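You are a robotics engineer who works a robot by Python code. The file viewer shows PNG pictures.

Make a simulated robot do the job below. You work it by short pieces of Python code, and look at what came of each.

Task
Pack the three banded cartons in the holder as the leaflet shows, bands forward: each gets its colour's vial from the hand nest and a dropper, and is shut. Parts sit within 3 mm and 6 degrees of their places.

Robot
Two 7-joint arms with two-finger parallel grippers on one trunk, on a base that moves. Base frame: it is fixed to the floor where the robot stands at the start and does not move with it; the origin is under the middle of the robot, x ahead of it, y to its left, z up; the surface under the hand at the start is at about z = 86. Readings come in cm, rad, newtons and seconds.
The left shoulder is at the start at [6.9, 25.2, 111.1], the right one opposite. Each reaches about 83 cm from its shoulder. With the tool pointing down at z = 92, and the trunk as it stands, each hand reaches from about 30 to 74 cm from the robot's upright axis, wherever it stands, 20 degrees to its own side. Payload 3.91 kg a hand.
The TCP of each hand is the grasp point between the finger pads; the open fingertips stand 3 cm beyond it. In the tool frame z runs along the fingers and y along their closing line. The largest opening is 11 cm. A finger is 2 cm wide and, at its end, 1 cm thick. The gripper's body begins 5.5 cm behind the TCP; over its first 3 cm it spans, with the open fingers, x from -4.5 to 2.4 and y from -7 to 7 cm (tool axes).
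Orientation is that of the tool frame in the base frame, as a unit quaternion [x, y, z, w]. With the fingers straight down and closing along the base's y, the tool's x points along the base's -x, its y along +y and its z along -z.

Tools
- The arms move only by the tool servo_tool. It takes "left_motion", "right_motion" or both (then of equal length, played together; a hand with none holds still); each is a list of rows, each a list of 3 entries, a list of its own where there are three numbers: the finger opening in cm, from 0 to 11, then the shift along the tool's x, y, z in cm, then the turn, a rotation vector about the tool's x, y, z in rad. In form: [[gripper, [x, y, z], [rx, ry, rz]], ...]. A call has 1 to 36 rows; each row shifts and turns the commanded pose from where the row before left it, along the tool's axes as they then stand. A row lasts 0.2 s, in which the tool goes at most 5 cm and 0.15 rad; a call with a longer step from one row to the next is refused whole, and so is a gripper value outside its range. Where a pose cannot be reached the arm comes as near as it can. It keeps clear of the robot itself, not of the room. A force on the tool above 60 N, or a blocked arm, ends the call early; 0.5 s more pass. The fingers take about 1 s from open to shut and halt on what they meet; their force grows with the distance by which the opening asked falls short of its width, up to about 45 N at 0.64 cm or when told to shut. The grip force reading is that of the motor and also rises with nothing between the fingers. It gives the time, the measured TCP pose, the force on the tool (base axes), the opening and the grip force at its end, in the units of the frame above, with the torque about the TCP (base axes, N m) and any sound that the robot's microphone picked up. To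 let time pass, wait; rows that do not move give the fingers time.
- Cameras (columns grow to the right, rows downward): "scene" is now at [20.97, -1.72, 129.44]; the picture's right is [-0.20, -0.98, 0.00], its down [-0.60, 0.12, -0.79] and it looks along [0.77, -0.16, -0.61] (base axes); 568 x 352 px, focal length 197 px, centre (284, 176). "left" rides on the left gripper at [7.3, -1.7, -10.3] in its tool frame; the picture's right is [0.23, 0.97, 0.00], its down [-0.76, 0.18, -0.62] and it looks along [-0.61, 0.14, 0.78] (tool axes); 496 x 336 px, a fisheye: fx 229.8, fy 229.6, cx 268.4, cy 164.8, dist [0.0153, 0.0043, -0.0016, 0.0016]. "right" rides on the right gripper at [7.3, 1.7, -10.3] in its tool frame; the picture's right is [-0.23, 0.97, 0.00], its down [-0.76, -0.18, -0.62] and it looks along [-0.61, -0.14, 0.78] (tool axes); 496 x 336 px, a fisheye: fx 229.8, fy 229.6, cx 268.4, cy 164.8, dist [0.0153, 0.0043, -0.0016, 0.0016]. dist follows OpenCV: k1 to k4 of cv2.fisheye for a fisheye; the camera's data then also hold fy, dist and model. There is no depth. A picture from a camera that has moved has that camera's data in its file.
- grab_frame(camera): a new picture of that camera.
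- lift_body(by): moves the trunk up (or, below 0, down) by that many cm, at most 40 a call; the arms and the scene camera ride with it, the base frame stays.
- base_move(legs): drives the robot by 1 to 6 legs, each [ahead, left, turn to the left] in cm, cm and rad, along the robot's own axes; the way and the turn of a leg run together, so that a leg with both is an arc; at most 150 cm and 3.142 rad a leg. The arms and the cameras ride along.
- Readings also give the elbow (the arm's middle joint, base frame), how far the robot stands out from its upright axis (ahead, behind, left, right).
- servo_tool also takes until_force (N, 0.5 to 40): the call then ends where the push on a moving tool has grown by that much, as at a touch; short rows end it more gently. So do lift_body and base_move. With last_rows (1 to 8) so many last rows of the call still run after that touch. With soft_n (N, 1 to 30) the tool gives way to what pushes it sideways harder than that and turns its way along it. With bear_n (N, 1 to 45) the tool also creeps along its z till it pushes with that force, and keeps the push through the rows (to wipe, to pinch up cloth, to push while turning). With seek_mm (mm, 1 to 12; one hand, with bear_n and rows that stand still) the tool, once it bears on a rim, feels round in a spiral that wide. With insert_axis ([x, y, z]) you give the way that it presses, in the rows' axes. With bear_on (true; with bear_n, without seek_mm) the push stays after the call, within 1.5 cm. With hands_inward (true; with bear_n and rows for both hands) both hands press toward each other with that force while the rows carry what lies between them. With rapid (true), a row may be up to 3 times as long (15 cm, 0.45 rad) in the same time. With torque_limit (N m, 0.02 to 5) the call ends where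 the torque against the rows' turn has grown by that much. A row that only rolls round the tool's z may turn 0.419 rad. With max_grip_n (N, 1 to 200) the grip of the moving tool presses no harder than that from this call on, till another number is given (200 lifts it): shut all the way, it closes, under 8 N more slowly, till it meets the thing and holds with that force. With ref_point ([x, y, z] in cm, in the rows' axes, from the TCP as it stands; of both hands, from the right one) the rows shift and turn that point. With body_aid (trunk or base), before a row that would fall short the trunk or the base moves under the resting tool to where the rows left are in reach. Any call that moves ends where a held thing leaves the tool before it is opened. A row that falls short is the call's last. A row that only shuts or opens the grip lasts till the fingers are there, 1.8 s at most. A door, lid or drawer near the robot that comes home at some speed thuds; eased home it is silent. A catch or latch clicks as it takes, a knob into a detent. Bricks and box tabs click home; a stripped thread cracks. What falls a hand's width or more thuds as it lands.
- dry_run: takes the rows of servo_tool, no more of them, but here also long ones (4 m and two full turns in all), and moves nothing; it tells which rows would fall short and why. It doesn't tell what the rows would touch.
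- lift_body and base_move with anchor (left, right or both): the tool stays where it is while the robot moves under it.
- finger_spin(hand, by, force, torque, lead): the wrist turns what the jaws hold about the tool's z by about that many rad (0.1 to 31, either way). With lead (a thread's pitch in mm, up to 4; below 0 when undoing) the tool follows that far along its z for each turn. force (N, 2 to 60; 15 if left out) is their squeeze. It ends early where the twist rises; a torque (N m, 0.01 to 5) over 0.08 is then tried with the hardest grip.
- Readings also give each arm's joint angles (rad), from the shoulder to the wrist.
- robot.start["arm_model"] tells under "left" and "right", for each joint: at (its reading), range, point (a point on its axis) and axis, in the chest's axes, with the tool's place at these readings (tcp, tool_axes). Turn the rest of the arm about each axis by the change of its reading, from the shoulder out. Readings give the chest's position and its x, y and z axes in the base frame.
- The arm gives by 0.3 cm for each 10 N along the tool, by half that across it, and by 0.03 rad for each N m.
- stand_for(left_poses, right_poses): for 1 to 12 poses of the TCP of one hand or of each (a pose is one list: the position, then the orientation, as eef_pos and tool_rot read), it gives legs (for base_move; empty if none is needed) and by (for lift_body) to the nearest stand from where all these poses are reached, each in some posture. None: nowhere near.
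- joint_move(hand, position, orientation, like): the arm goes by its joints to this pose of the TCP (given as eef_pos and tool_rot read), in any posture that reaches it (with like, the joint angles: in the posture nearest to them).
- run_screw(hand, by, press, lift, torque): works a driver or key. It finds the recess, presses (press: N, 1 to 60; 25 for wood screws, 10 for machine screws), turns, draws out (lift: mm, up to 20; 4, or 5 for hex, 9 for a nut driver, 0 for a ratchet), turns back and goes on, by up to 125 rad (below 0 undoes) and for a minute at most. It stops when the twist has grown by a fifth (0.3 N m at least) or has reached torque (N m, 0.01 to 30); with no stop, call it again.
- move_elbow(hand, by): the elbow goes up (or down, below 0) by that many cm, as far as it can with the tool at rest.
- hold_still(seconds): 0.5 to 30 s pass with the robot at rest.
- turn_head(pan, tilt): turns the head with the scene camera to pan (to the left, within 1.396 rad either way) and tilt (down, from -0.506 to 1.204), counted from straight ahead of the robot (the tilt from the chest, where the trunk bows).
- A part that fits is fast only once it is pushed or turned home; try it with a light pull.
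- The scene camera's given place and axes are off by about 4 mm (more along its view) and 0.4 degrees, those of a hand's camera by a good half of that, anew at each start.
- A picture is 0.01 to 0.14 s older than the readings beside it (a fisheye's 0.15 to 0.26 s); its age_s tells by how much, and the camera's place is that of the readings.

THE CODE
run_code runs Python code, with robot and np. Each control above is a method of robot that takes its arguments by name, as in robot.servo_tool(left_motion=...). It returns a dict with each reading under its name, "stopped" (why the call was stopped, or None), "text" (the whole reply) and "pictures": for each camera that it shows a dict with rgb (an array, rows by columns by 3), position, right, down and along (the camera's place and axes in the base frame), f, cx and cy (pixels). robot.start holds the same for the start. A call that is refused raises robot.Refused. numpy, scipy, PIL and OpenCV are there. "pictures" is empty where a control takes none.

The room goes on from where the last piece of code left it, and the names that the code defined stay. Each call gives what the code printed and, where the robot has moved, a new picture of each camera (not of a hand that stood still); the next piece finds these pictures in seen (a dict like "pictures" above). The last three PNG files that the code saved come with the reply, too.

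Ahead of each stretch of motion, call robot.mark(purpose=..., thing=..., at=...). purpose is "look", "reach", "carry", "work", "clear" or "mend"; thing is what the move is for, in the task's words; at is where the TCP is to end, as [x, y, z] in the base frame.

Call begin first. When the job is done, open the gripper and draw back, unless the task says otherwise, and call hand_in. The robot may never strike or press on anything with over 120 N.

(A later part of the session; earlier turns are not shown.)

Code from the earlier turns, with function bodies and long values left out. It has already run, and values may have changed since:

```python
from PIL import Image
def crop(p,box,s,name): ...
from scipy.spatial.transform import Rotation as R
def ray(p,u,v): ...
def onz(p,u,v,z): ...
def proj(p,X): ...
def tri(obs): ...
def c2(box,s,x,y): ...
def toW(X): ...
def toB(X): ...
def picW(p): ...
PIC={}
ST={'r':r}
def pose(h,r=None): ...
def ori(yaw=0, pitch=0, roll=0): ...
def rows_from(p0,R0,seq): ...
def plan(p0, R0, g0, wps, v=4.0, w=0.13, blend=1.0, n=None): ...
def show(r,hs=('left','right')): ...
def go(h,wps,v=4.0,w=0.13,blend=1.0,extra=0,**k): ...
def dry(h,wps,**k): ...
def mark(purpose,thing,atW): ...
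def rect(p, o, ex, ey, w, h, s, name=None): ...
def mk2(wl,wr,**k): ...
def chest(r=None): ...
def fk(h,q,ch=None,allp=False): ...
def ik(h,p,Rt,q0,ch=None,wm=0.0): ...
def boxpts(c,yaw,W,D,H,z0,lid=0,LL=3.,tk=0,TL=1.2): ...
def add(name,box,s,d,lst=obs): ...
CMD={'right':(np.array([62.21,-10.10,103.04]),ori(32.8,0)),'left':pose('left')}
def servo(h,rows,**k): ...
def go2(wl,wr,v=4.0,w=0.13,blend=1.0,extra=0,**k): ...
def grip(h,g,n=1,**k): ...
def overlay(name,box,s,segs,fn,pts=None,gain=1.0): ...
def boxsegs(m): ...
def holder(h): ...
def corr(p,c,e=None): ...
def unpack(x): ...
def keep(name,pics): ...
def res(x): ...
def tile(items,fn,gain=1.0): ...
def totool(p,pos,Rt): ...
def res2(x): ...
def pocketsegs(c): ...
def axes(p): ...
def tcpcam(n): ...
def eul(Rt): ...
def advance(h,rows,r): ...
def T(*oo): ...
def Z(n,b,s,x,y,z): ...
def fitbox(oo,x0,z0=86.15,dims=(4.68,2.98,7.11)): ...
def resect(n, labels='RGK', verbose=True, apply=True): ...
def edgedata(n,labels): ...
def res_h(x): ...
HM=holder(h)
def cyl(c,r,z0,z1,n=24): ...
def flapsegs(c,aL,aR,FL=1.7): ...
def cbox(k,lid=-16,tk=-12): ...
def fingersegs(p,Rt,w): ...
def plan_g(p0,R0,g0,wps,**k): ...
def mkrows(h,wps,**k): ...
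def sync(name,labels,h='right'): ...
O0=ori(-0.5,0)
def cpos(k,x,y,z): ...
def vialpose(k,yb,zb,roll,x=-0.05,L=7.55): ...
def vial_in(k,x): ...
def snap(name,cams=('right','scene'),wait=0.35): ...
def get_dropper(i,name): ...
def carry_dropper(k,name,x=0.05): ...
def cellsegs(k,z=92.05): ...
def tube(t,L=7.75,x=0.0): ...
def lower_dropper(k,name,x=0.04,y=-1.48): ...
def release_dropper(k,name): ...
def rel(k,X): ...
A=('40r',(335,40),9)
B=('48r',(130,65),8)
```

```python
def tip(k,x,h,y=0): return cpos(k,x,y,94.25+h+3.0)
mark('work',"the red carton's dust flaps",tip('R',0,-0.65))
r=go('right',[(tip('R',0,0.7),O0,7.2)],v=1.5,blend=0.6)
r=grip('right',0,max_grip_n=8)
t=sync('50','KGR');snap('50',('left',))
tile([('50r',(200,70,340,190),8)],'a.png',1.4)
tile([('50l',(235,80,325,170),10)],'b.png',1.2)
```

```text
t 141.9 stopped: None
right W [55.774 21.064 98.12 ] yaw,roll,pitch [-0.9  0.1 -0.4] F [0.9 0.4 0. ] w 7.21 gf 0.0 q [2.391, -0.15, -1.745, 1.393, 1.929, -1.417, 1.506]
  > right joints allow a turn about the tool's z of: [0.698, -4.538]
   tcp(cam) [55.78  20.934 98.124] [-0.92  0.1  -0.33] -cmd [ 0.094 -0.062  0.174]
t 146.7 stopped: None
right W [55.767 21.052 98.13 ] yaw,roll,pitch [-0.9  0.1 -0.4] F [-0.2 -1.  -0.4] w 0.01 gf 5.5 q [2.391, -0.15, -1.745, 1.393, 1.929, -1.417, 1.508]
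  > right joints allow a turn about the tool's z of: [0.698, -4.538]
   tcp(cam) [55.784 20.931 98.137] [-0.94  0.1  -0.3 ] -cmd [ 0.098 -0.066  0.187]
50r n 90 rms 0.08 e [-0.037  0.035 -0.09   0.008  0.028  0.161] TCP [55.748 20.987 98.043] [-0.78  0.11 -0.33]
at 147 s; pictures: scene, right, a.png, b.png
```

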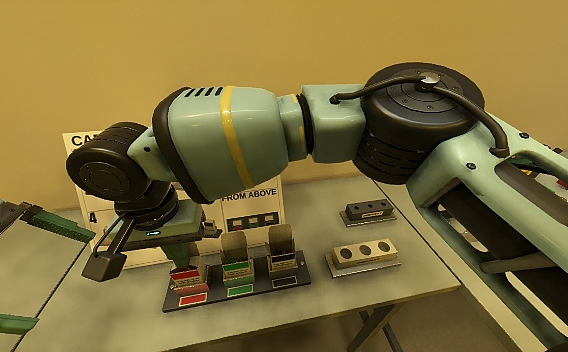

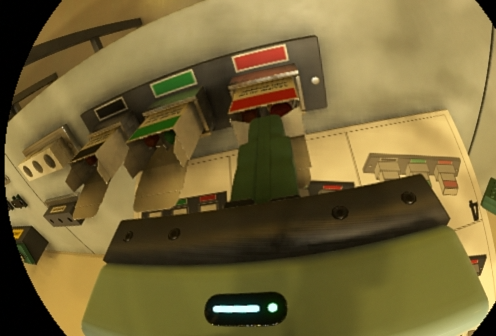

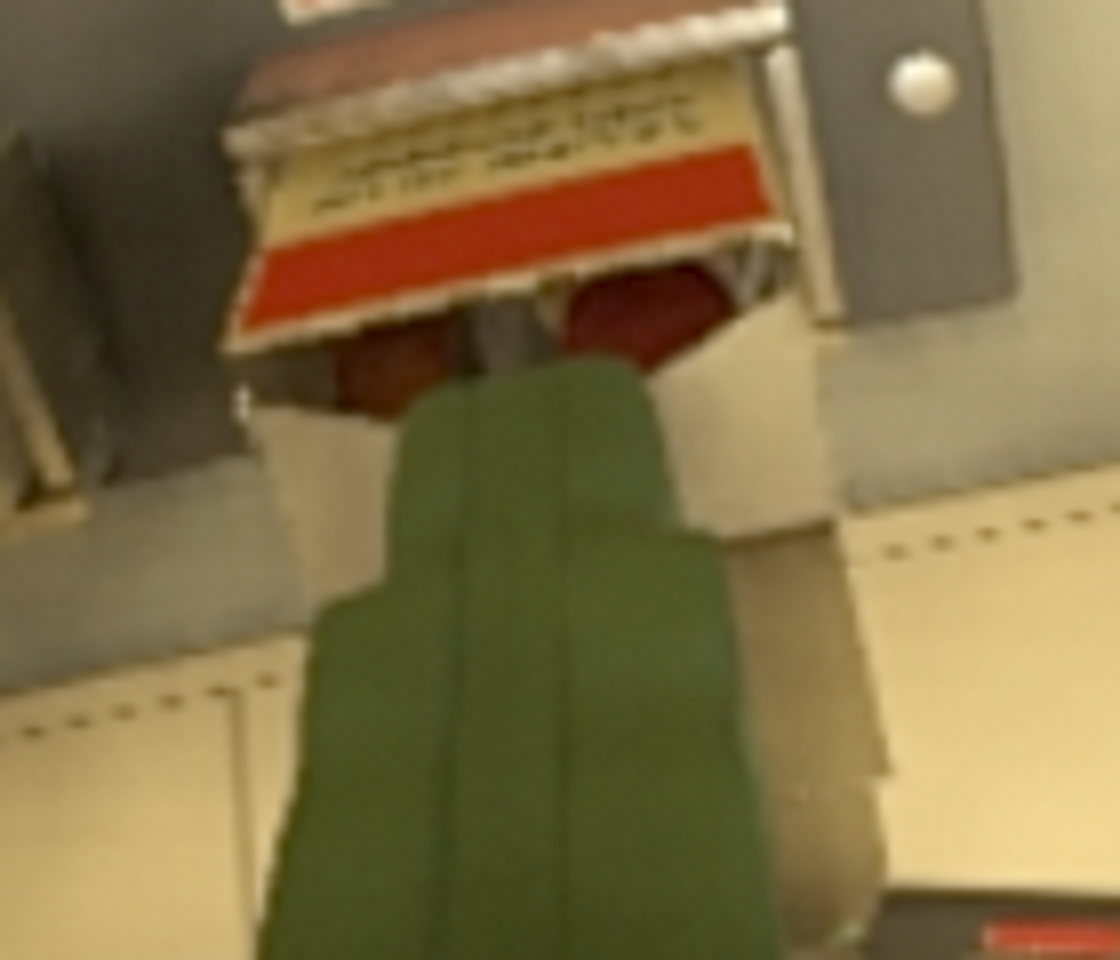

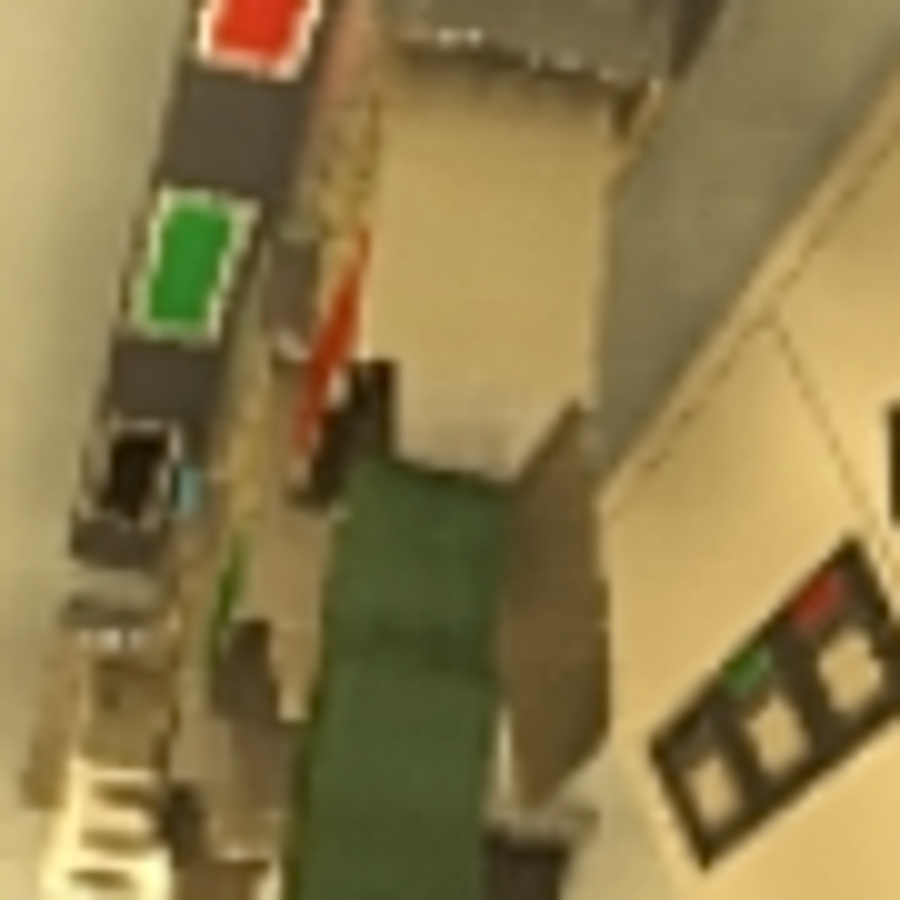

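```python
r=go('right',[(tip('R',-0.02,-0.7),O0,0)],v=0.6,blend=0.5,until_force=4,extra=1)
t=sync('51','KGR');print('tip h',t[0][2]-97.25)
r=go('right',[(tip('R',0,4.8),O0,0)],v=2,blend=0.6,extra=2)
t=sync('52','KGR');snap('52',('left','scene'))
tile([('51r',(215,70,325,170),6),('52r',(215,50,325,150),6)],'a.png',1.4)
tile([('52l',(235,80,325,170),10)],'b.png',1.2)
tile([('52s',(155,225,225,305),12)],'c.png',1.2)
```

```text
t 147.9 stopped: stopped in row 3 (right hand): the force on the tool changed by as much as was asked; the commanded pose now lies on the row's line, as far along as the tool got
right W [55.895 20.976 97.58 ] yaw,roll,pitch [-0.9  0.1 -0.4] F [0.8 0.5 1.3] w 0.01 gf 5.8 q [2.381, -0.15, -1.749, 1.395, 1.918, -1.412, 1.51]
  > right joints allow a turn about the tool's z of: [1.047, -4.538]
  > heard: thud, thud
  > stopped in row 3 (right hand): the force on the tool changed by as much as was asked; the commanded pose now lies on the row's line, as far along as the tool got
   tcp(cam) [55.794 21.    97.496] [-0.94  0.08 -0.24] -cmd [0. 0. 0.]
51r n 90 rms 0.07 e [-0.018 -0.008 -0.006 -0.039  0.012  0.142] TCP [55.778 21.003 97.489] [-0.8   0.04 -0.25]
tip h 0.23912197319924644
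t 149.2 stopped: None
right W [ 55.686  20.974 102.02 ] yaw,roll,pitch [-0.3 -0.1 -0.2] F [-1.2  0.4  0.2] w 0.01 gf 6.0 q [2.436, -0.143, -1.681, 1.37, 1.957, -1.491, 1.489]
  > right joints allow a turn about the tool's z of: [1.222, -4.538]
   tcp(cam) [ 55.63   20.962 102.017] [-0.25 -0.03  0.06] -cmd [-0.056 -0.034 -0.033]
52r n 90 rms 0.07 e [ 0.007  0.004 -0.019  0.01  -0.001 -0.015] TCP [ 55.637  20.966 101.998] [-0.26 -0.02  0.06]
at 149 s; pictures: scene, right, a.png, b.png, c.png
```

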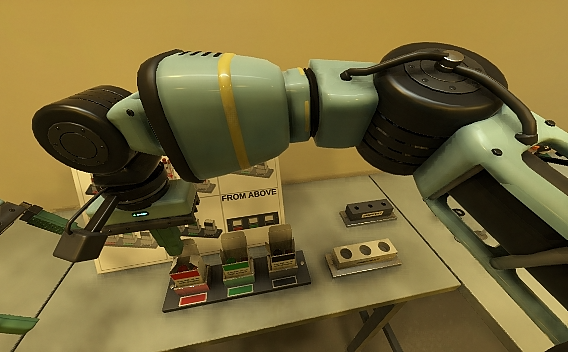

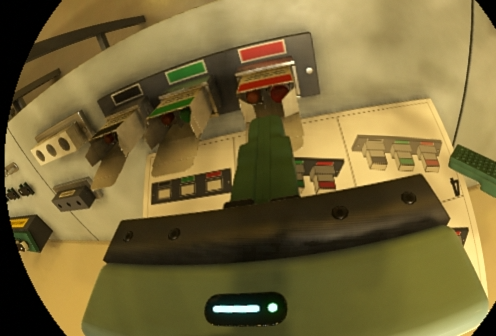

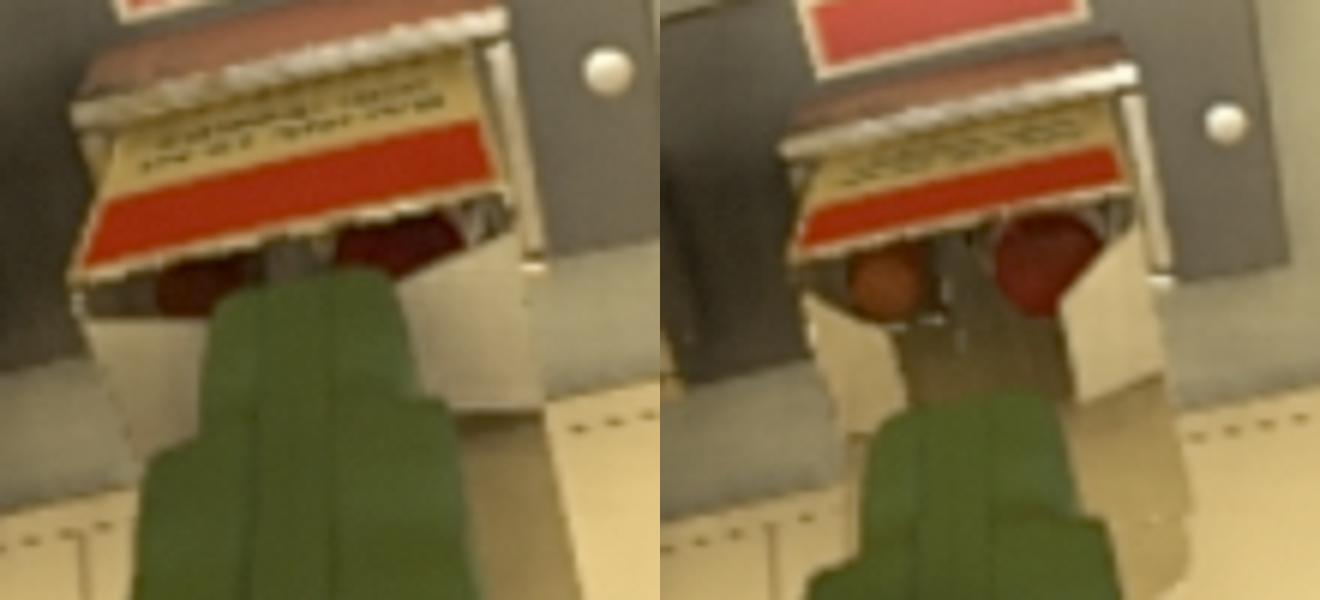

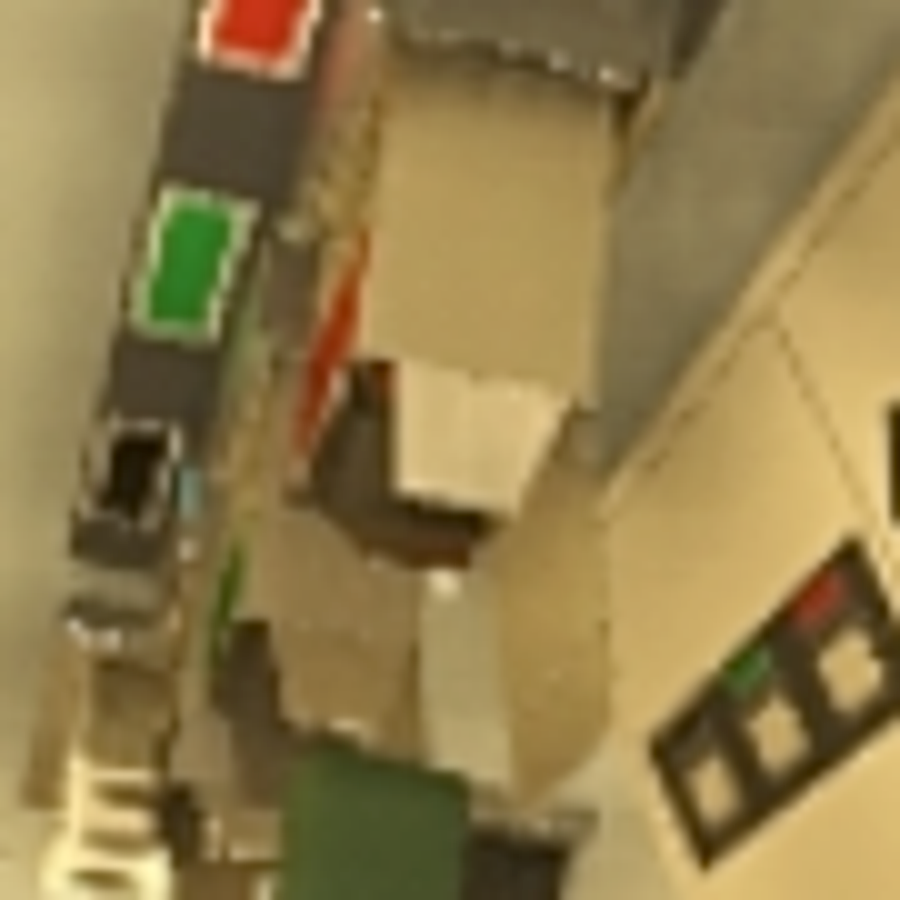

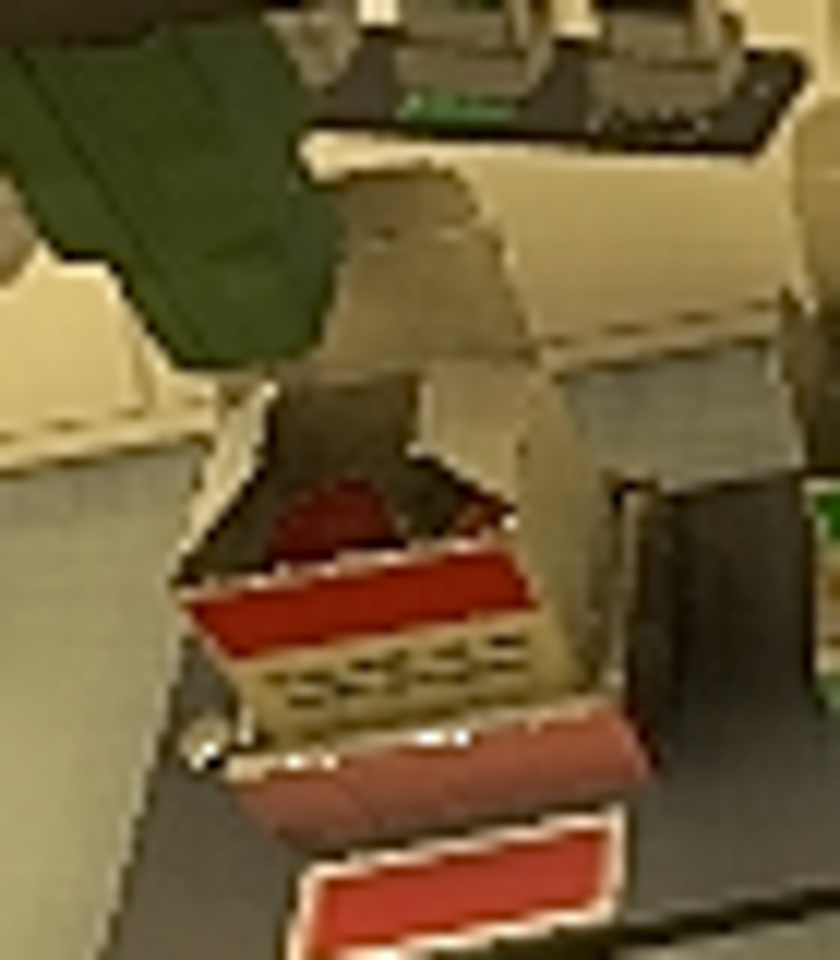

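```python
def flapsegs(c,aL,aR,FL=1.75):
    o=[]
    for sg,a in ((1,aL),(-1,aR)):
        a=np.radians(a);u=np.array([0,-sg*np.sin(a),np.cos(a)]);b=np.array([c[0],c[1]+sg*2.36,94.38])
        pts=[b+[-1.0,0,0],b+[-0.53,0,0]+u*FL,b+[0.96,0,0]+u*FL,b+[1.25,0,0]]
        o+=list(zip(pts,pts[1:]))
    return o
def cbox(k,lid=-12,tk=-10,dx=0,dy=0): return boxpts(HM[k][:2]+[dx,dy],-0.48,4.76,2.98,7.33,87.03,lid,2.85,tk,1.25)
def flapang(n,box,s,xy,k,sg,x0):
    uv=np.array(c2(box,s,*xy));best=None
    for a in np.arange(-40,120,1.):
        X=cpos(k,x0,sg*(2.36-1.75*np.sin(np.radians(a))),94.38+1.75*np.cos(np.radians(a)))
        e=np.linalg.norm(proj(PIC[n],X)[0]-uv)
        if best is None or e<best[1]: best=(a,e)
    return best
print(flapang('52r',(215,50),6,(1060-660,300),'R',1,-0.53),flapang('52r',(215,50),6,(892-660,333),'R',-1,-0.53))
print(flapang('52l',(235,80),10,(397,492),'R',1,-0.53),flapang('52l',(235,80),10,(515,515),'R',1,0.96))
print(flapang('52s',(155,225),12,(418,452),'R',-1,-0.53),flapang('52s',(155,225),12,(418,372),'R',-1,0.96))
overlay('52r',(215,50,325,150),9,boxsegs(cbox('R'))+flapsegs(HM['R'],48,45),'a.png',gain=1.2)
overlay('51r',(215,70,325,170),9,boxsegs(cbox('R'))+flapsegs(HM['R'],88,88),'b.png',gain=1.2)
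overlay('52l',(235,80,325,170),10,boxsegs(cbox('R'))+flapsegs(HM['R'],48,45),'c.png',gain=1.2)
```

```text
(np.float64(45.0), np.float64(0.23200517069591317)) (np.float64(47.0), np.float64(0.2287628512083081))
(np.float64(44.0), np.float64(0.7802550851784031)) (np.float64(45.0), np.float64(0.38983064056392724))
(np.float64(41.0), np.float64(0.6139023317982595)) (np.float64(57.0), np.float64(0.07036792158317004))
at 149 s; pictures: a.png, b.png, c.png
```

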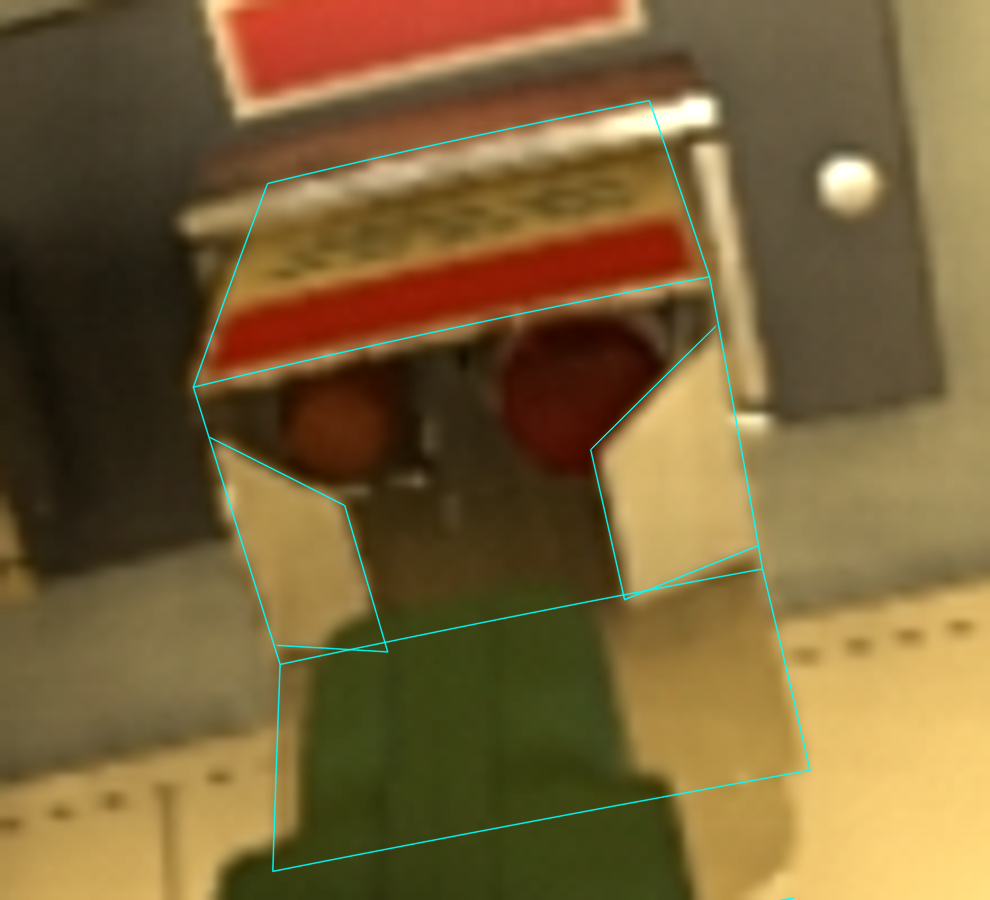

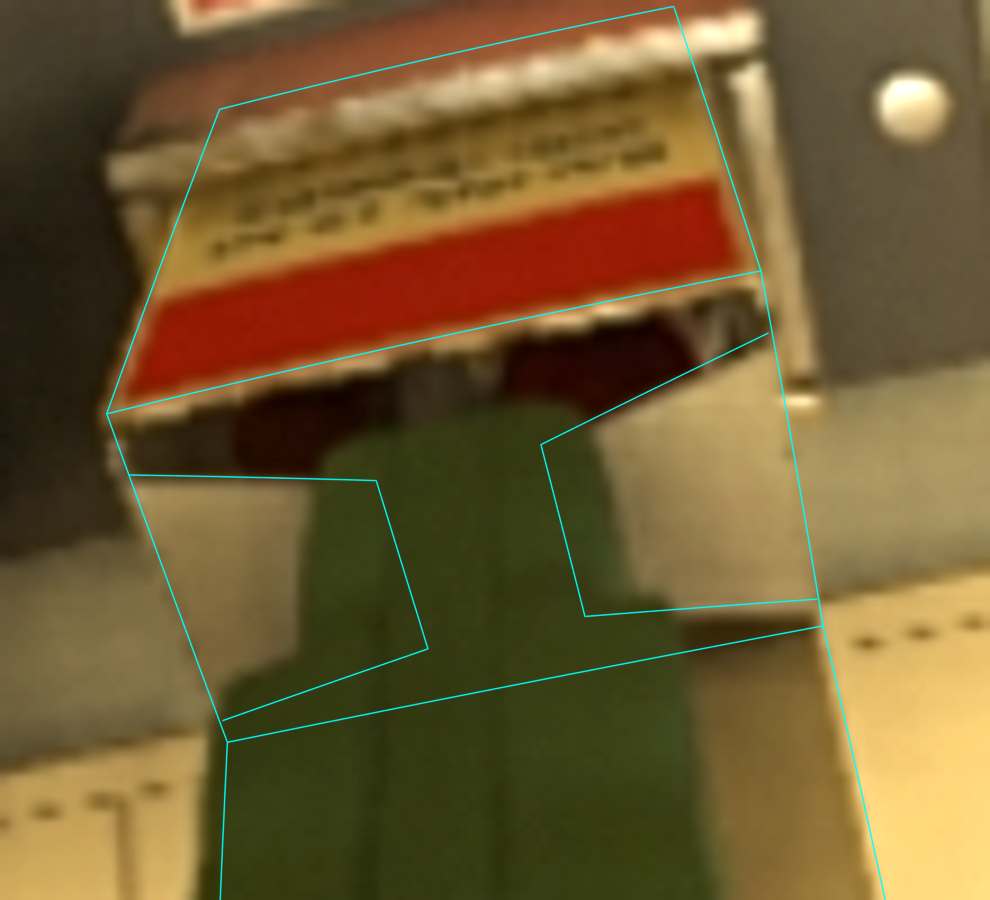

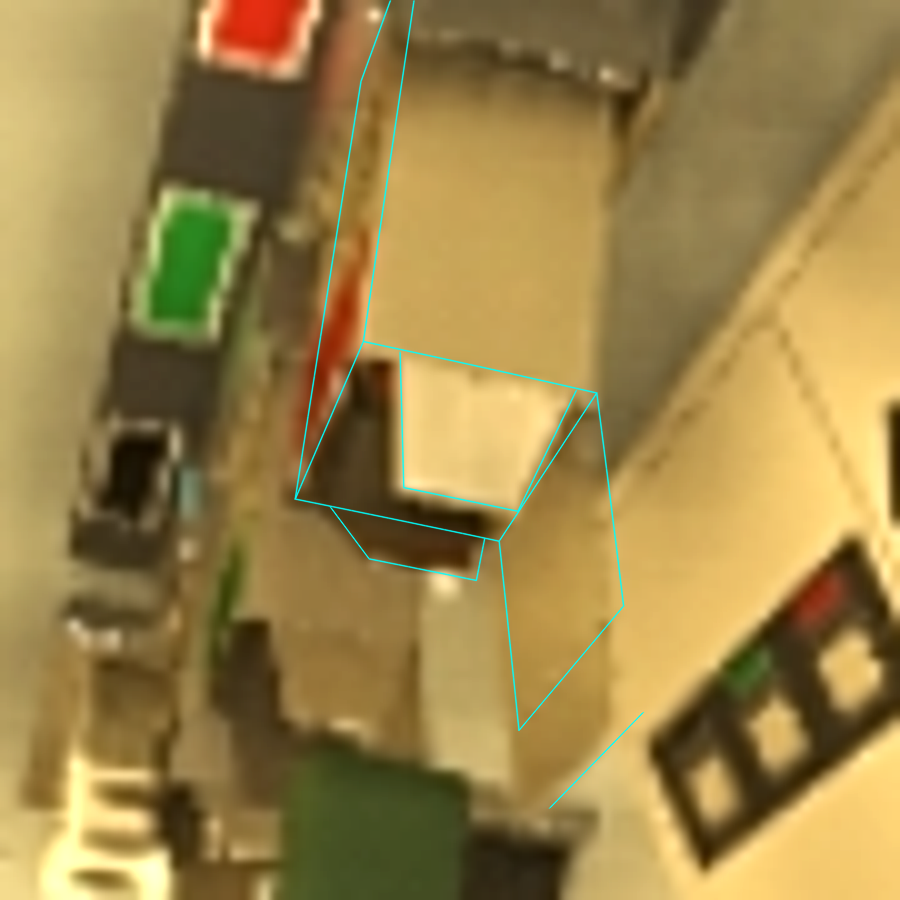

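```python
print('black left flap',flapang('39r',(220,50),10,(1000,350),'K',1,-0.53),'red loaded',flapang('36r',(200,50),6,(665,440),'R',1,-0.53))
def fold_flaps(k,name,hold=0):
    mark('work',"the %s carton's dust flaps"%{'R':'red','G':'green','K':'black'}[k],tip(k,0,0.2))
    r=go('right',[(tip(k,-0.05,3.6,1.5),O0,7.3),(tip(k,-0.05,2.6),O0,7.3,2),(tip(k,-0.05,0.75),O0,7.3,1.5)],v=3,blend=0.7,max_grip_n=200)
    r=grip('right',0.1)
    t=sync(name,'KGR')
    r=go('right',[(tip(k,0,0.45),O0,0.1,0.25),(tip(k,0,-0.1),O0,0.1,0.1)],blend=0.3,until_force=3)
    if hold:
        r=robot.hold_still(seconds=hold);show(r,('right',))
    t=sync(name+'b','KGR');print('tip h',t[0][2]-97.25)
    r=go('right',[(tip(k,0,3.4),O0,0.1)],v=1.5,blend=0.6,extra=2)
    t=sync(name+'c','KGR')
fold_flaps('G','53',hold=2)
overlay('53cr',(215,50,325,150),9,boxsegs(cbox('G'))+flapsegs(HM['G'],46,46),'a.png',gain=1.2)
overlay('53cr',(335,30,465,160),8,boxsegs(cbox('R'))+flapsegs(HM['R'],46,46),'b.png',gain=1.2)
```

```text
black left flap (np.float64(-25.0), np.float64(0.7512308120113989)) red loaded (np.float64(-32.0), np.float64(0.758715984029804))
t 150.9 stopped: None
right W [55.611 11.955 98.2  ] yaw,roll,pitch [-0.8  0.   0.1] F [0.1 0.3 0.1] w 7.29 gf 0.0 q [2.426, 0.126, -1.763, 1.712, 1.895, -1.384, 1.541]
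  > right joints allow a turn about the tool's z of: [1.745, -4.538]
   tcp(cam) [55.629 12.002 98.13 ] [-0.84  0.04  0.26] -cmd [0.067 0.007 0.13 ]
t 152.0 stopped: None
right W [55.597 11.898 98.08 ] yaw,roll,pitch [-0.8  0.   0.1] F [-0.2 -0.3  0. ] w 0.0 gf 33.0 q [2.424, 0.126, -1.763, 1.712, 1.894, -1.384, 1.543]
  > right joints allow a turn about the tool's z of: [1.745, -4.538]
   tcp(cam) [55.433 11.966 98.077] [-0.78  0.04  0.31] -cmd [-0.128 -0.029  0.077]
53r n 90 rms 0.08 e [ 0.091 -0.058 -0.115 -0.025 -0.024  0.048] TCP [55.53  11.91  97.966] [-0.73  0.02  0.33]
t 154.2 stopped: stopped in row 8 (right hand): the force on the tool changed by as much as was asked; the commanded pose now lies on the row's line, as far along as the tool got
right W [55.693 12.2   97.62 ] yaw,roll,pitch [-0.2  0.2 -0.1] F [ 0.9 -0.5  1.6] w 0.0 gf 33.2 q [2.41, 0.119, -1.765, 1.7, 1.89, -1.382, 1.529]
  > right joints allow a turn about the tool's z of: [1.92, -4.538]
  > heard: thud, thud
  > stopped in row 8 (right hand): the force on the tool changed by as much as was asked; the commanded pose now lies on the row's line, as far along as the tool got
   tcp(cam) [55.667 12.183 97.596] [-0.24  0.17 -0.14] -cmd [0. 0. 0.]
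t 156.2 stopped: None
right W [55.702 12.203 97.62 ] yaw,roll,pitch [-0.3  0.2 -0.4] F [-1.3  0.   0.7] w 0.0 gf 32.5 q [2.41, 0.12, -1.765, 1.7, 1.89, -1.382, 1.529]
53br n 90 rms 0.07 e [-0.033 -0.067 -0.104 -0.028  0.027  0.017] TCP [55.639 12.117 97.488] [-0.22  0.15 -0.17]
tip h 0.23812534112148853
t 157.2 stopped: None
right W [ 55.515  12.061 100.8  ] yaw,roll,pitch [-0.5 -0.1 -0.1] F [-0.4 -0.4  0. ] w 0.0 gf 33.2 q [2.454, 0.127, -1.717, 1.688, 1.934, -1.44, 1.525]
  > right joints allow a turn about the tool's z of: [1.745, -4.538]
   tcp(cam) [ 55.528  11.942 100.694] [-0.65 -0.12  0.09] -cmd [-0.083 -0.052  0.044]
53cr n 90 rms 0.07 e [-0.037  0.028 -0.005 -0.002  0.024  0.073] TCP [ 55.489  11.979 100.687] [-0.58 -0.12  0.07]
at 157 s; pictures: scene, right, a.png, b.png
```

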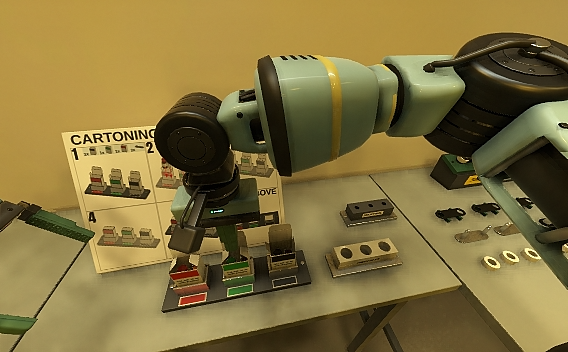

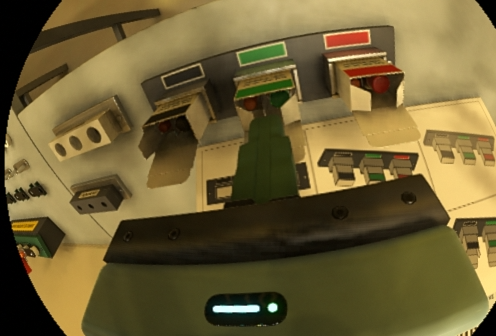

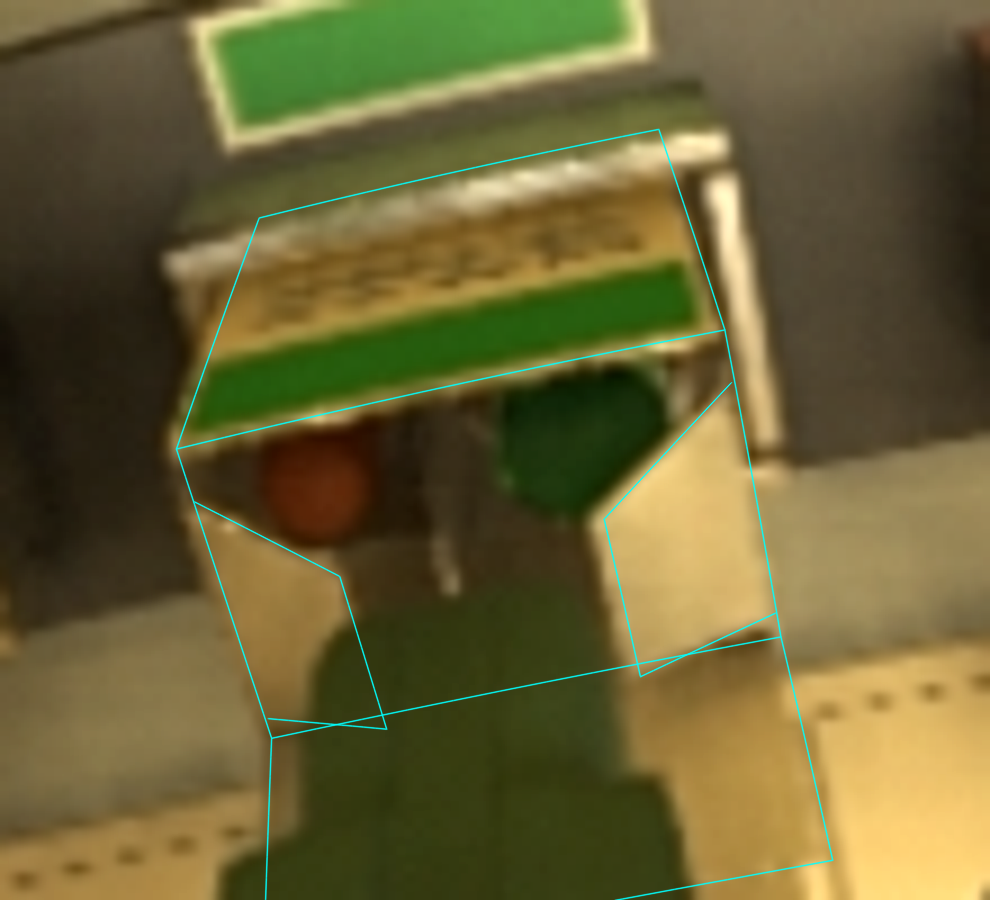

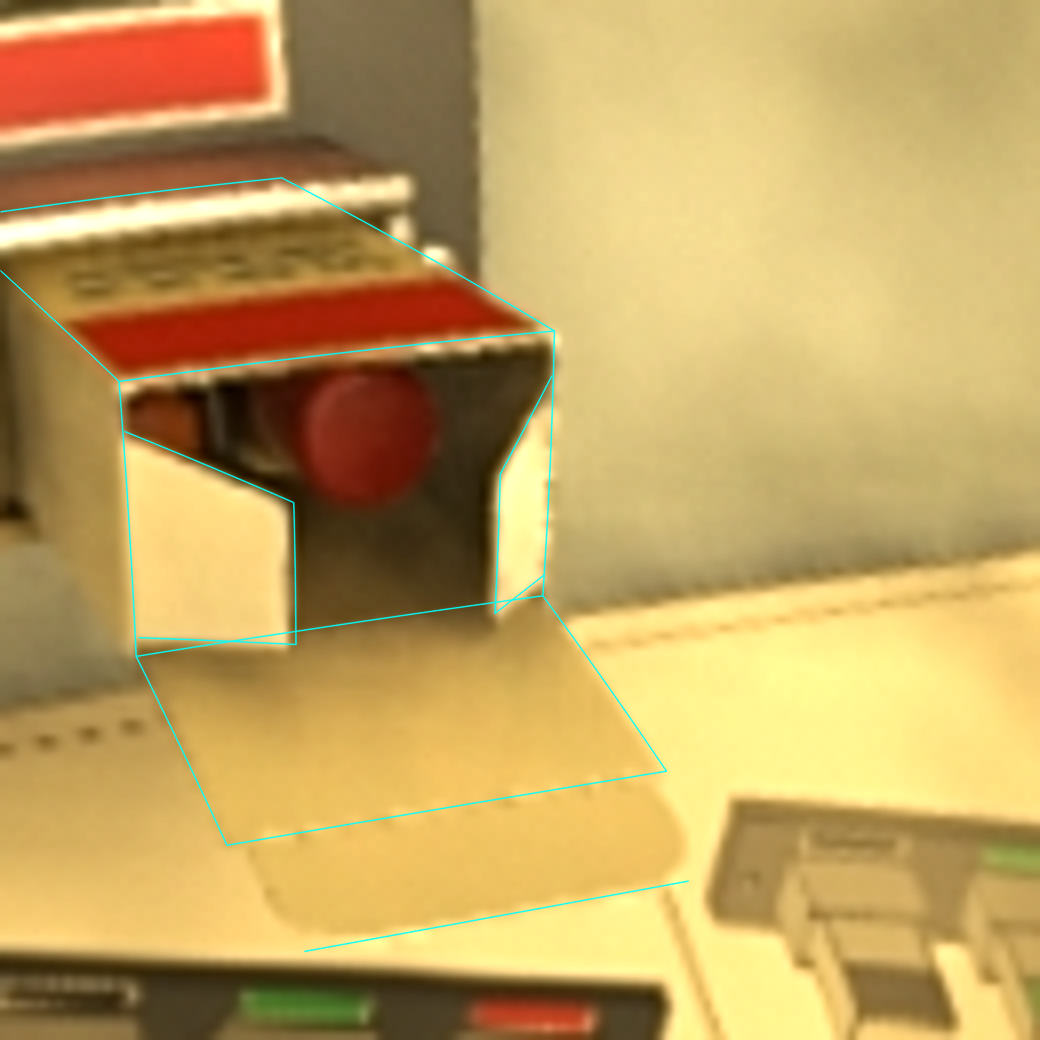

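```python
k='K'
mark('work',"the black carton's dust flaps",tip(k,0,0.3))
r=go('right',[(tip(k,-0.05,3.4,2.0),O0,7.4),(tip(k,-0.05,2.6,0.1),O0,7.4,2),(tip(k,-0.05,0.75,0.1),O0,7.4,1.5)],v=3,blend=0.7)
r=grip('right',0.1)
t=sync('54','KGR')
r=go('right',[(tip(k,0,0.22),O0,0.1,0.15)],blend=0.3,until_force=3)
r=go('right',[(tip(k,0,3.4),O0,0.1)],v=1.5,blend=0.6,extra=1)
t=sync('55','KGR')
overlay('55r',(215,50,325,150),9,boxsegs(cbox('K'))+flapsegs(HM['K'],46,46),'a.png',gain=1.2)
for h_,yaw,sg,q0 in (('left',-90,1,np.array(ST['r']['left_joint angles'])),('right',90,-1,np.array([2.4,0.4,-1.7,1.9,1.9,-1.5,-0.1]))):
    for kk in 'RGK':
        out=[];q=q0
        for be in (0,20,35,45,60):
            Rt=ori(yaw,0,sg*be);p=cpos(kk,-0.8,0,95)-Rt.apply([0,0,3])
            q,e,m=ik(h_,p,Rt,q,wm=0.2);out.append(f"{be}:{m:.2f}"+(f"(!{e:.1f})" if e>0.3 else ''))
        print(h_,kk,' '.join(out),q,fk(h_,q,allp=True)[2][3])
```

```text
t 158.7 stopped: None
right W [55.591  2.994 98.02 ] yaw,roll,pitch [-0.5 -0.1  0. ] F [ 0.  -0.1 -0.4] w 7.38 gf 0.0 q [2.423, 0.389, -1.772, 1.922, 1.852, -1.407, 1.496]
  > right joints allow a turn about the tool's z of: [1.92, -4.538]
   tcp(cam) [55.607  3.061 97.934] [-0.64 -0.14  0.09] -cmd [ 0.12  -0.032 -0.066]
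t 159.9 stopped: None
right W [55.579  3.001 98.06 ] yaw,roll,pitch [-0.5 -0.1  0.1] F [ 0.2 -0.2 -0.6] w 0.0 gf 34.8 q [2.423, 0.389, -1.77, 1.923, 1.852, -1.407, 1.496]
  > right joints allow a turn about the tool's z of: [1.92, -4.538]
   tcp(cam) [55.58   3.074 97.959] [-0.63 -0.14  0.13] -cmd [ 0.093 -0.019 -0.041]
54r n 90 rms 0.07 e [ 0.005 -0.002  0.03   0.009 -0.004  0.058] TCP [55.588  3.082 97.989] [-0.57 -0.13  0.13]
t 161.1 stopped: None
right W [55.615  3.085 97.6  ] yaw,roll,pitch [-0.6  0.  -0.5] F [0.6 0.3 1.2] w 0.0 gf 34.9 q [2.41, 0.389, -1.773, 1.918, 1.848, -1.401, 1.492]
  > right joints allow a turn about the tool's z of: [1.92, -4.538]
  > heard: thud, thud
   tcp(cam) [55.638  3.053 97.538] [-0.63  0.09 -0.3 ] -cmd [0.102 0.06  0.068]
t 162.1 stopped: None
right W [ 55.47    3.082 100.63 ] yaw,roll,pitch [-0.6  0.  -0.5] F [-0.  -0.2  0.2] w 0.0 gf 34.9 q [2.473, 0.393, -1.747, 1.902, 1.918, -1.438, 1.471]
  > right joints allow a turn about the tool's z of: [1.745, -4.538]
   tcp(cam) [ 55.593   3.017 100.582] [-0.62  0.1  -0.26] -cmd [ 0.057  0.025 -0.068]
55r n 90 rms 0.06 e [-0.051 -0.016 -0.171 -0.044  0.041  0.086] TCP [ 55.537   3.004 100.408] [-0.54  0.05 -0.3 ]
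left R 0:0.44 20:0.18 35:0.01 45:0.00(!2.2) 60:0.00(!4.4) [ 2.441  0.334 -2.105  2.513  0.651 -1.744  0.726] [ 50.268  41.77  120.873]
left G 0:0.52 20:0.34 35:0.19 45:0.11 60:0.05 [ 2.558  0.036 -2.067  2.464  0.831 -1.724  0.941] [ 49.841  31.864 124.975]
left K 0:0.50 20:0.49 35:0.43 45:0.36 60:0.22 [ 2.503 -0.178 -1.95   2.198  0.931 -1.739  0.866] [ 49.489  24.663 123.122]
right R 0:0.27 20:0.26 35:0.21 45:0.16 60:0.07 [ 2.376 -0.33  -1.86   1.917  0.905 -1.798  0.709] [ 49.245  -3.571 118.996]
right G 0:0.53 20:0.52 35:0.40 45:0.34 60:0.25 [ 2.517 -0.156 -1.966  2.23   0.935 -1.735  0.887] [ 49.691  -9.188 123.59 ]
right K 0:0.52 20:0.31 35:0.16 45:0.08 60:0.02 [ 2.566  0.059 -2.084  2.495  0.825 -1.73   0.957] [ 50.049 -16.442 125.182]
at 162 s; pictures: scene, right, a.png
```

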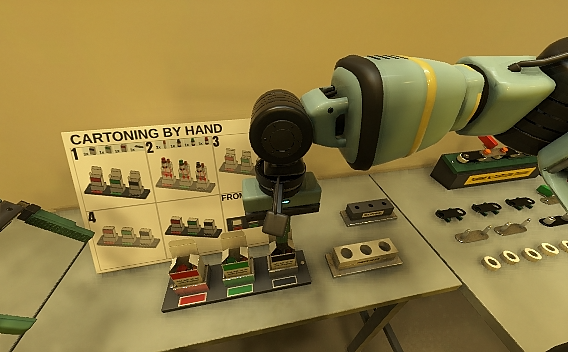

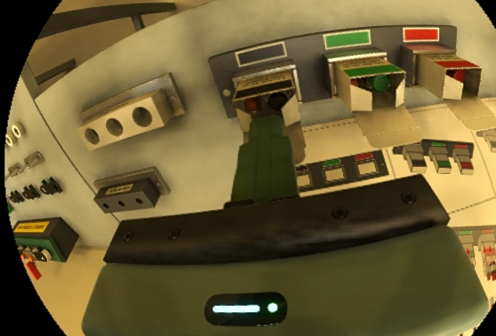

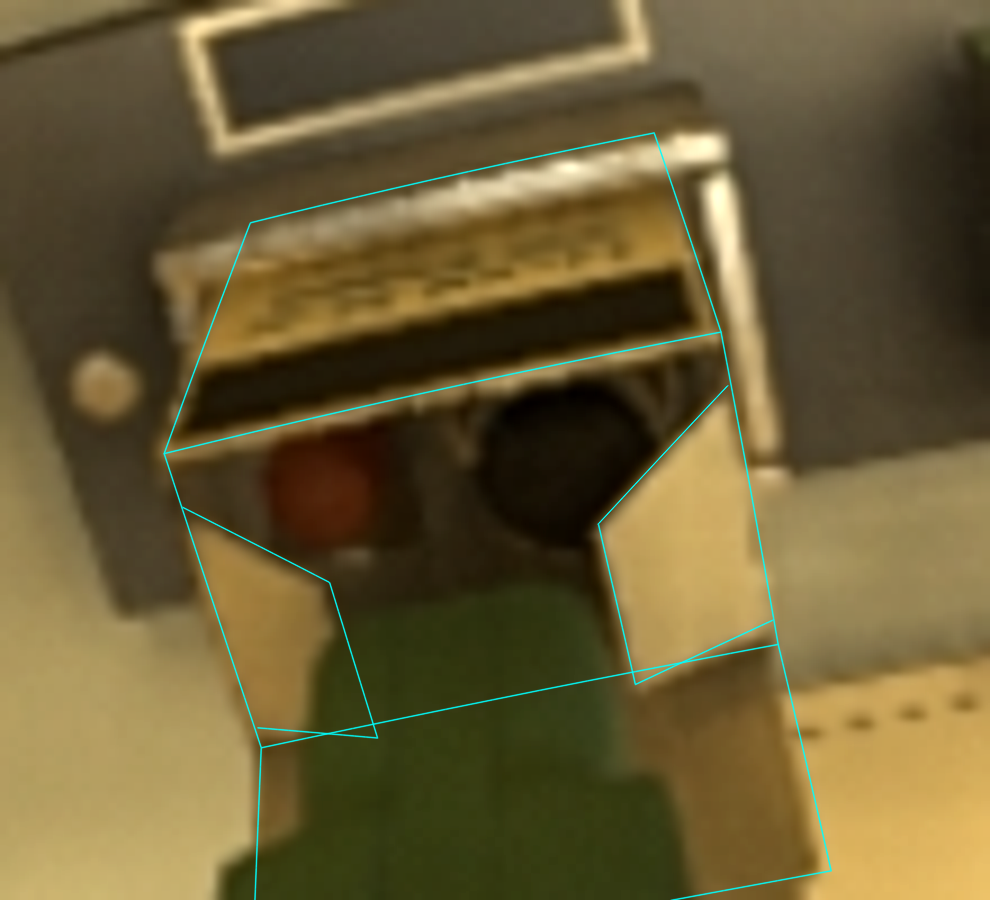

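```python
CMD['right']=(np.array([55.55,3.02,100.6]),CMD['right'][1])
BETA=25;WG=1.0
def gp(k,gx,gh,be=None,w=None,y=0):
    be=BETA if be is None else be;w=WG if w is None else w
    Rt=ori(89.52,0,-be);G=cpos(k,gx,y,94.25+gh)
    return G-Rt.apply([0,w/2,3]),Rt
def Gof(k,t,w=None):
    w=ST['r']['right_gripper_width'] if w is None else w
    return rel(k,t[0]+t[1].apply([0,w/2,3])),rel(k,t[0]+t[1].apply([0,-w/2,3]))
def arc(rho,a): return 1.46-rho*np.sin(np.radians(a)),0.17+rho*np.cos(np.radians(a))
wps=[(tip('K',0.2,5.8),ori(25,0,-5),WG),(*gp('K',4.4,5.6),WG),(*gp('K',4.6,3.6),WG,1.5)]
dry('right',wps)
dry('right',wps+[(*gp('K',*arc(3.33,a)),WG) for a in (0,30,60,90)]+[(*gp('K',-1.9,-0.3),WG)])
for k in 'GR': dry('right',wps[:2]+[(*gp(k,4.6,5.6),WG),(*gp(k,4.6,3.6),WG),(*gp(k,-1.9,-0.3),WG)])
```

```text
16 every row is in reach
18 every row is in reach
19 every row is in reach
21 every row is in reach
at 162 s; pictures: scene
```

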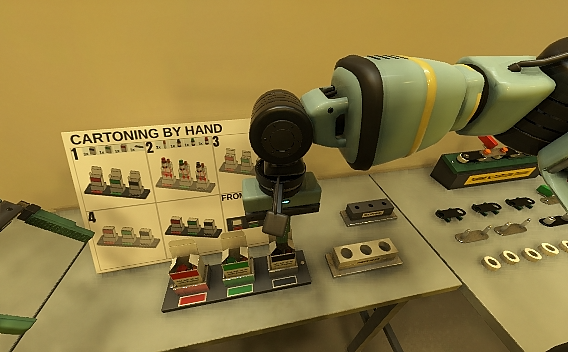

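```python
mark('reach',"the black carton's lid",gp('K',4.6,3.6)[0])
r=go('right',wps,v=3,w=0.14,extra=2)
snap('56',('right','left','scene'))
t=tcpcam('56r');print(Gof('K',t))
def fingers2(t,w):
    o=[]
    for sg in (1,-1):
        for x in (1,-1):
            pts=[[x,sg*w/2,0.5],[x,sg*w/2,3],[x,sg*(w/2+1),3],[x,sg*(w/2+1),0.8]]
            pts=[t[0]+t[1].apply(a) for a in pts];o+=list(zip(pts,pts[1:]))
    return o
overlay('56r',(160,10,460,200),4,boxsegs(cbox('K'))+fingers2(t,1.0)+pocketsegs('K')+pocketsegs('G'),'a.png',gain=1.2)
```

```text
t 165.6 stopped: None
right W [ 59.35    3.019 100.84 ] yaw,roll,pitch [ 89.5 -25.1   0.1] F [ 0.5 -0.7  0.1] w 1.0 gf 0.1 q [2.457, 0.407, -1.735, 2.061, 1.435, -1.436, 0.108]
  > right joints allow a turn about the tool's z of: [2.967, -3.142]
   tcp(cam) [ 59.395   2.966 100.914] [ 89.61 -25.12   0.25] -cmd [0.073 0.005 0.133]
(array([4.679, 0.02 , 3.735]), array([5.585, 0.022, 4.16 ]))
at 166 s; pictures: scene, right, a.png
```

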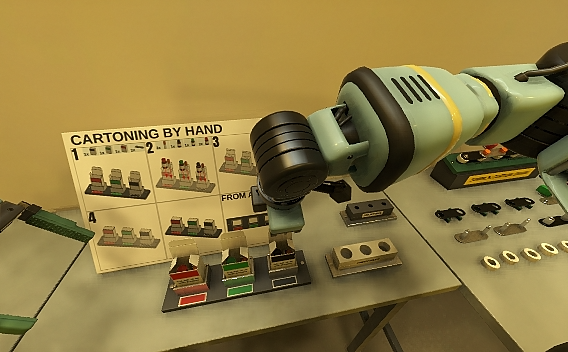

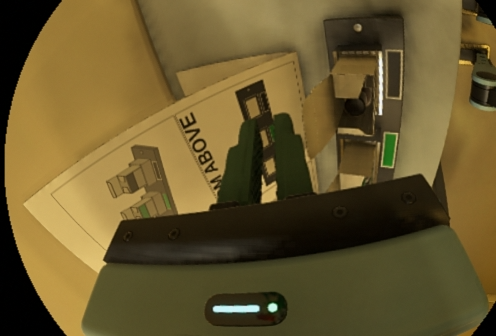

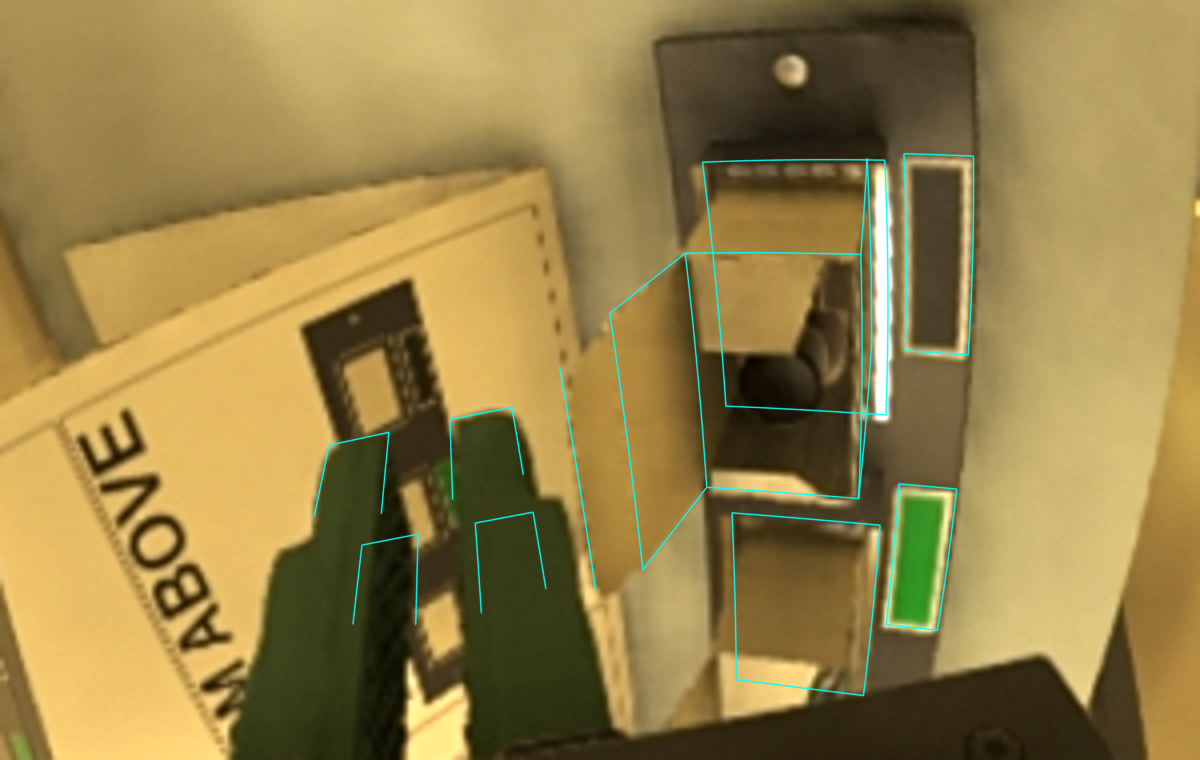

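```python
def side(k,name,lid,tk,dx=0,labels=None,flap=None):
    snap(name,('right','left','scene'))
    t=resect(name+'r',labels or {'K':'KG','G':'KGR','R':'GR'}[k]) or tcpcam(name+'r');CMD['right']=t
    resect(name+'l','RG',verbose=False)
    print('G,P',*Gof(k,t))
    view(k,name,lid,tk,dx);return t
def view(k,name,lid,tk,dx=0):
    m=cbox(k,lid,tk,dx);E_=[('FTR','BTR'),('FTR','FTL'),('BTR','CR'),('CR','CL'),('TL','TR'),('CR','TR'),('FTR','FBR')]
    overlay(name+'r',(215,50,345,180),8,[(m[a],m[b]) for a,b in E_],'a.png',gain=1.4)
    u=proj(PIC[name+'l'],cpos(k,0,0,95))[0].astype(int);box=(u[0]-30,u[1]-30,u[0]+30,u[1]+30)
    E_=[('FTL','BTL'),('FTR','FTL'),('BTL','CL'),('CR','CL'),('TL','TR'),('CL','TL'),('FTL','FBL')]
    overlay(name+'l',box,12,[(m[a],m[b]) for a,b in E_],'t1.png');tile([(name+'l',box,12)],'t2.png',1.2)
    Image.fromarray(np.hstack([np.array(Image.open('t1.png')),np.array(Image.open('t2.png'))])[::-1,::-1].copy()).save('b.png')
    import os;os.remove('t1.png');os.remove('t2.png')
CMD['right']=resect('56r','KG')
mark('work',"the black carton's lid",gp('K',-1.9,0)[0])
wps=[(*gp('K',2.2,3.52),WG)]+[(*gp('K',*arc(3.33,a)),WG) for a in (0,15,30,45)]
r=go('right',wps,v=0.5,blend=0.5,until_force=3,extra=1)
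t=side('K','57',55,0)
```

```text
56r n 60 rms 1.31 e [-0.085 -0.059 -0.103 -0.019  0.032 -0.03 ] TCP [ 59.309   2.902 100.805] [ 89.59 -25.09   0.23]
t 168.3 stopped: stopped in row 11 (right hand): the force on the tool changed by as much as was asked; the commanded pose now lies on the row's line, as far along as the tool got
right W [ 55.425   3.194 100.61 ] yaw,roll,pitch [ 89.5 -25.1   0.1] F [ 0.2  0.4 -0.4] w 1.0 gf 0.1 q [2.491, 0.394, -1.723, 2.18, 1.457, -1.457, 0.236]
  > right joints allow a turn about the tool's z of: [2.793, -3.142]
  > stopped in row 11 (right hand): the force on the tool changed by as much as was asked; the commanded pose now lies on the row's line, as far along as the tool got
   tcp(cam) [ 55.385   3.348 100.66 ] [ 89.47 -25.23   0.29] -cmd [0. 0. 0.]
57r n 60 rms 0.1 e [-0.07  -0.215 -0.082 -0.079  0.039  0.134] TCP [ 55.292   3.135 100.563] [ 89.64 -25.19   0.2 ]
G,P [0.579 0.153 3.386] [1.484 0.155 3.811]
at 168 s; pictures: scene, right, a.png, b.png
```

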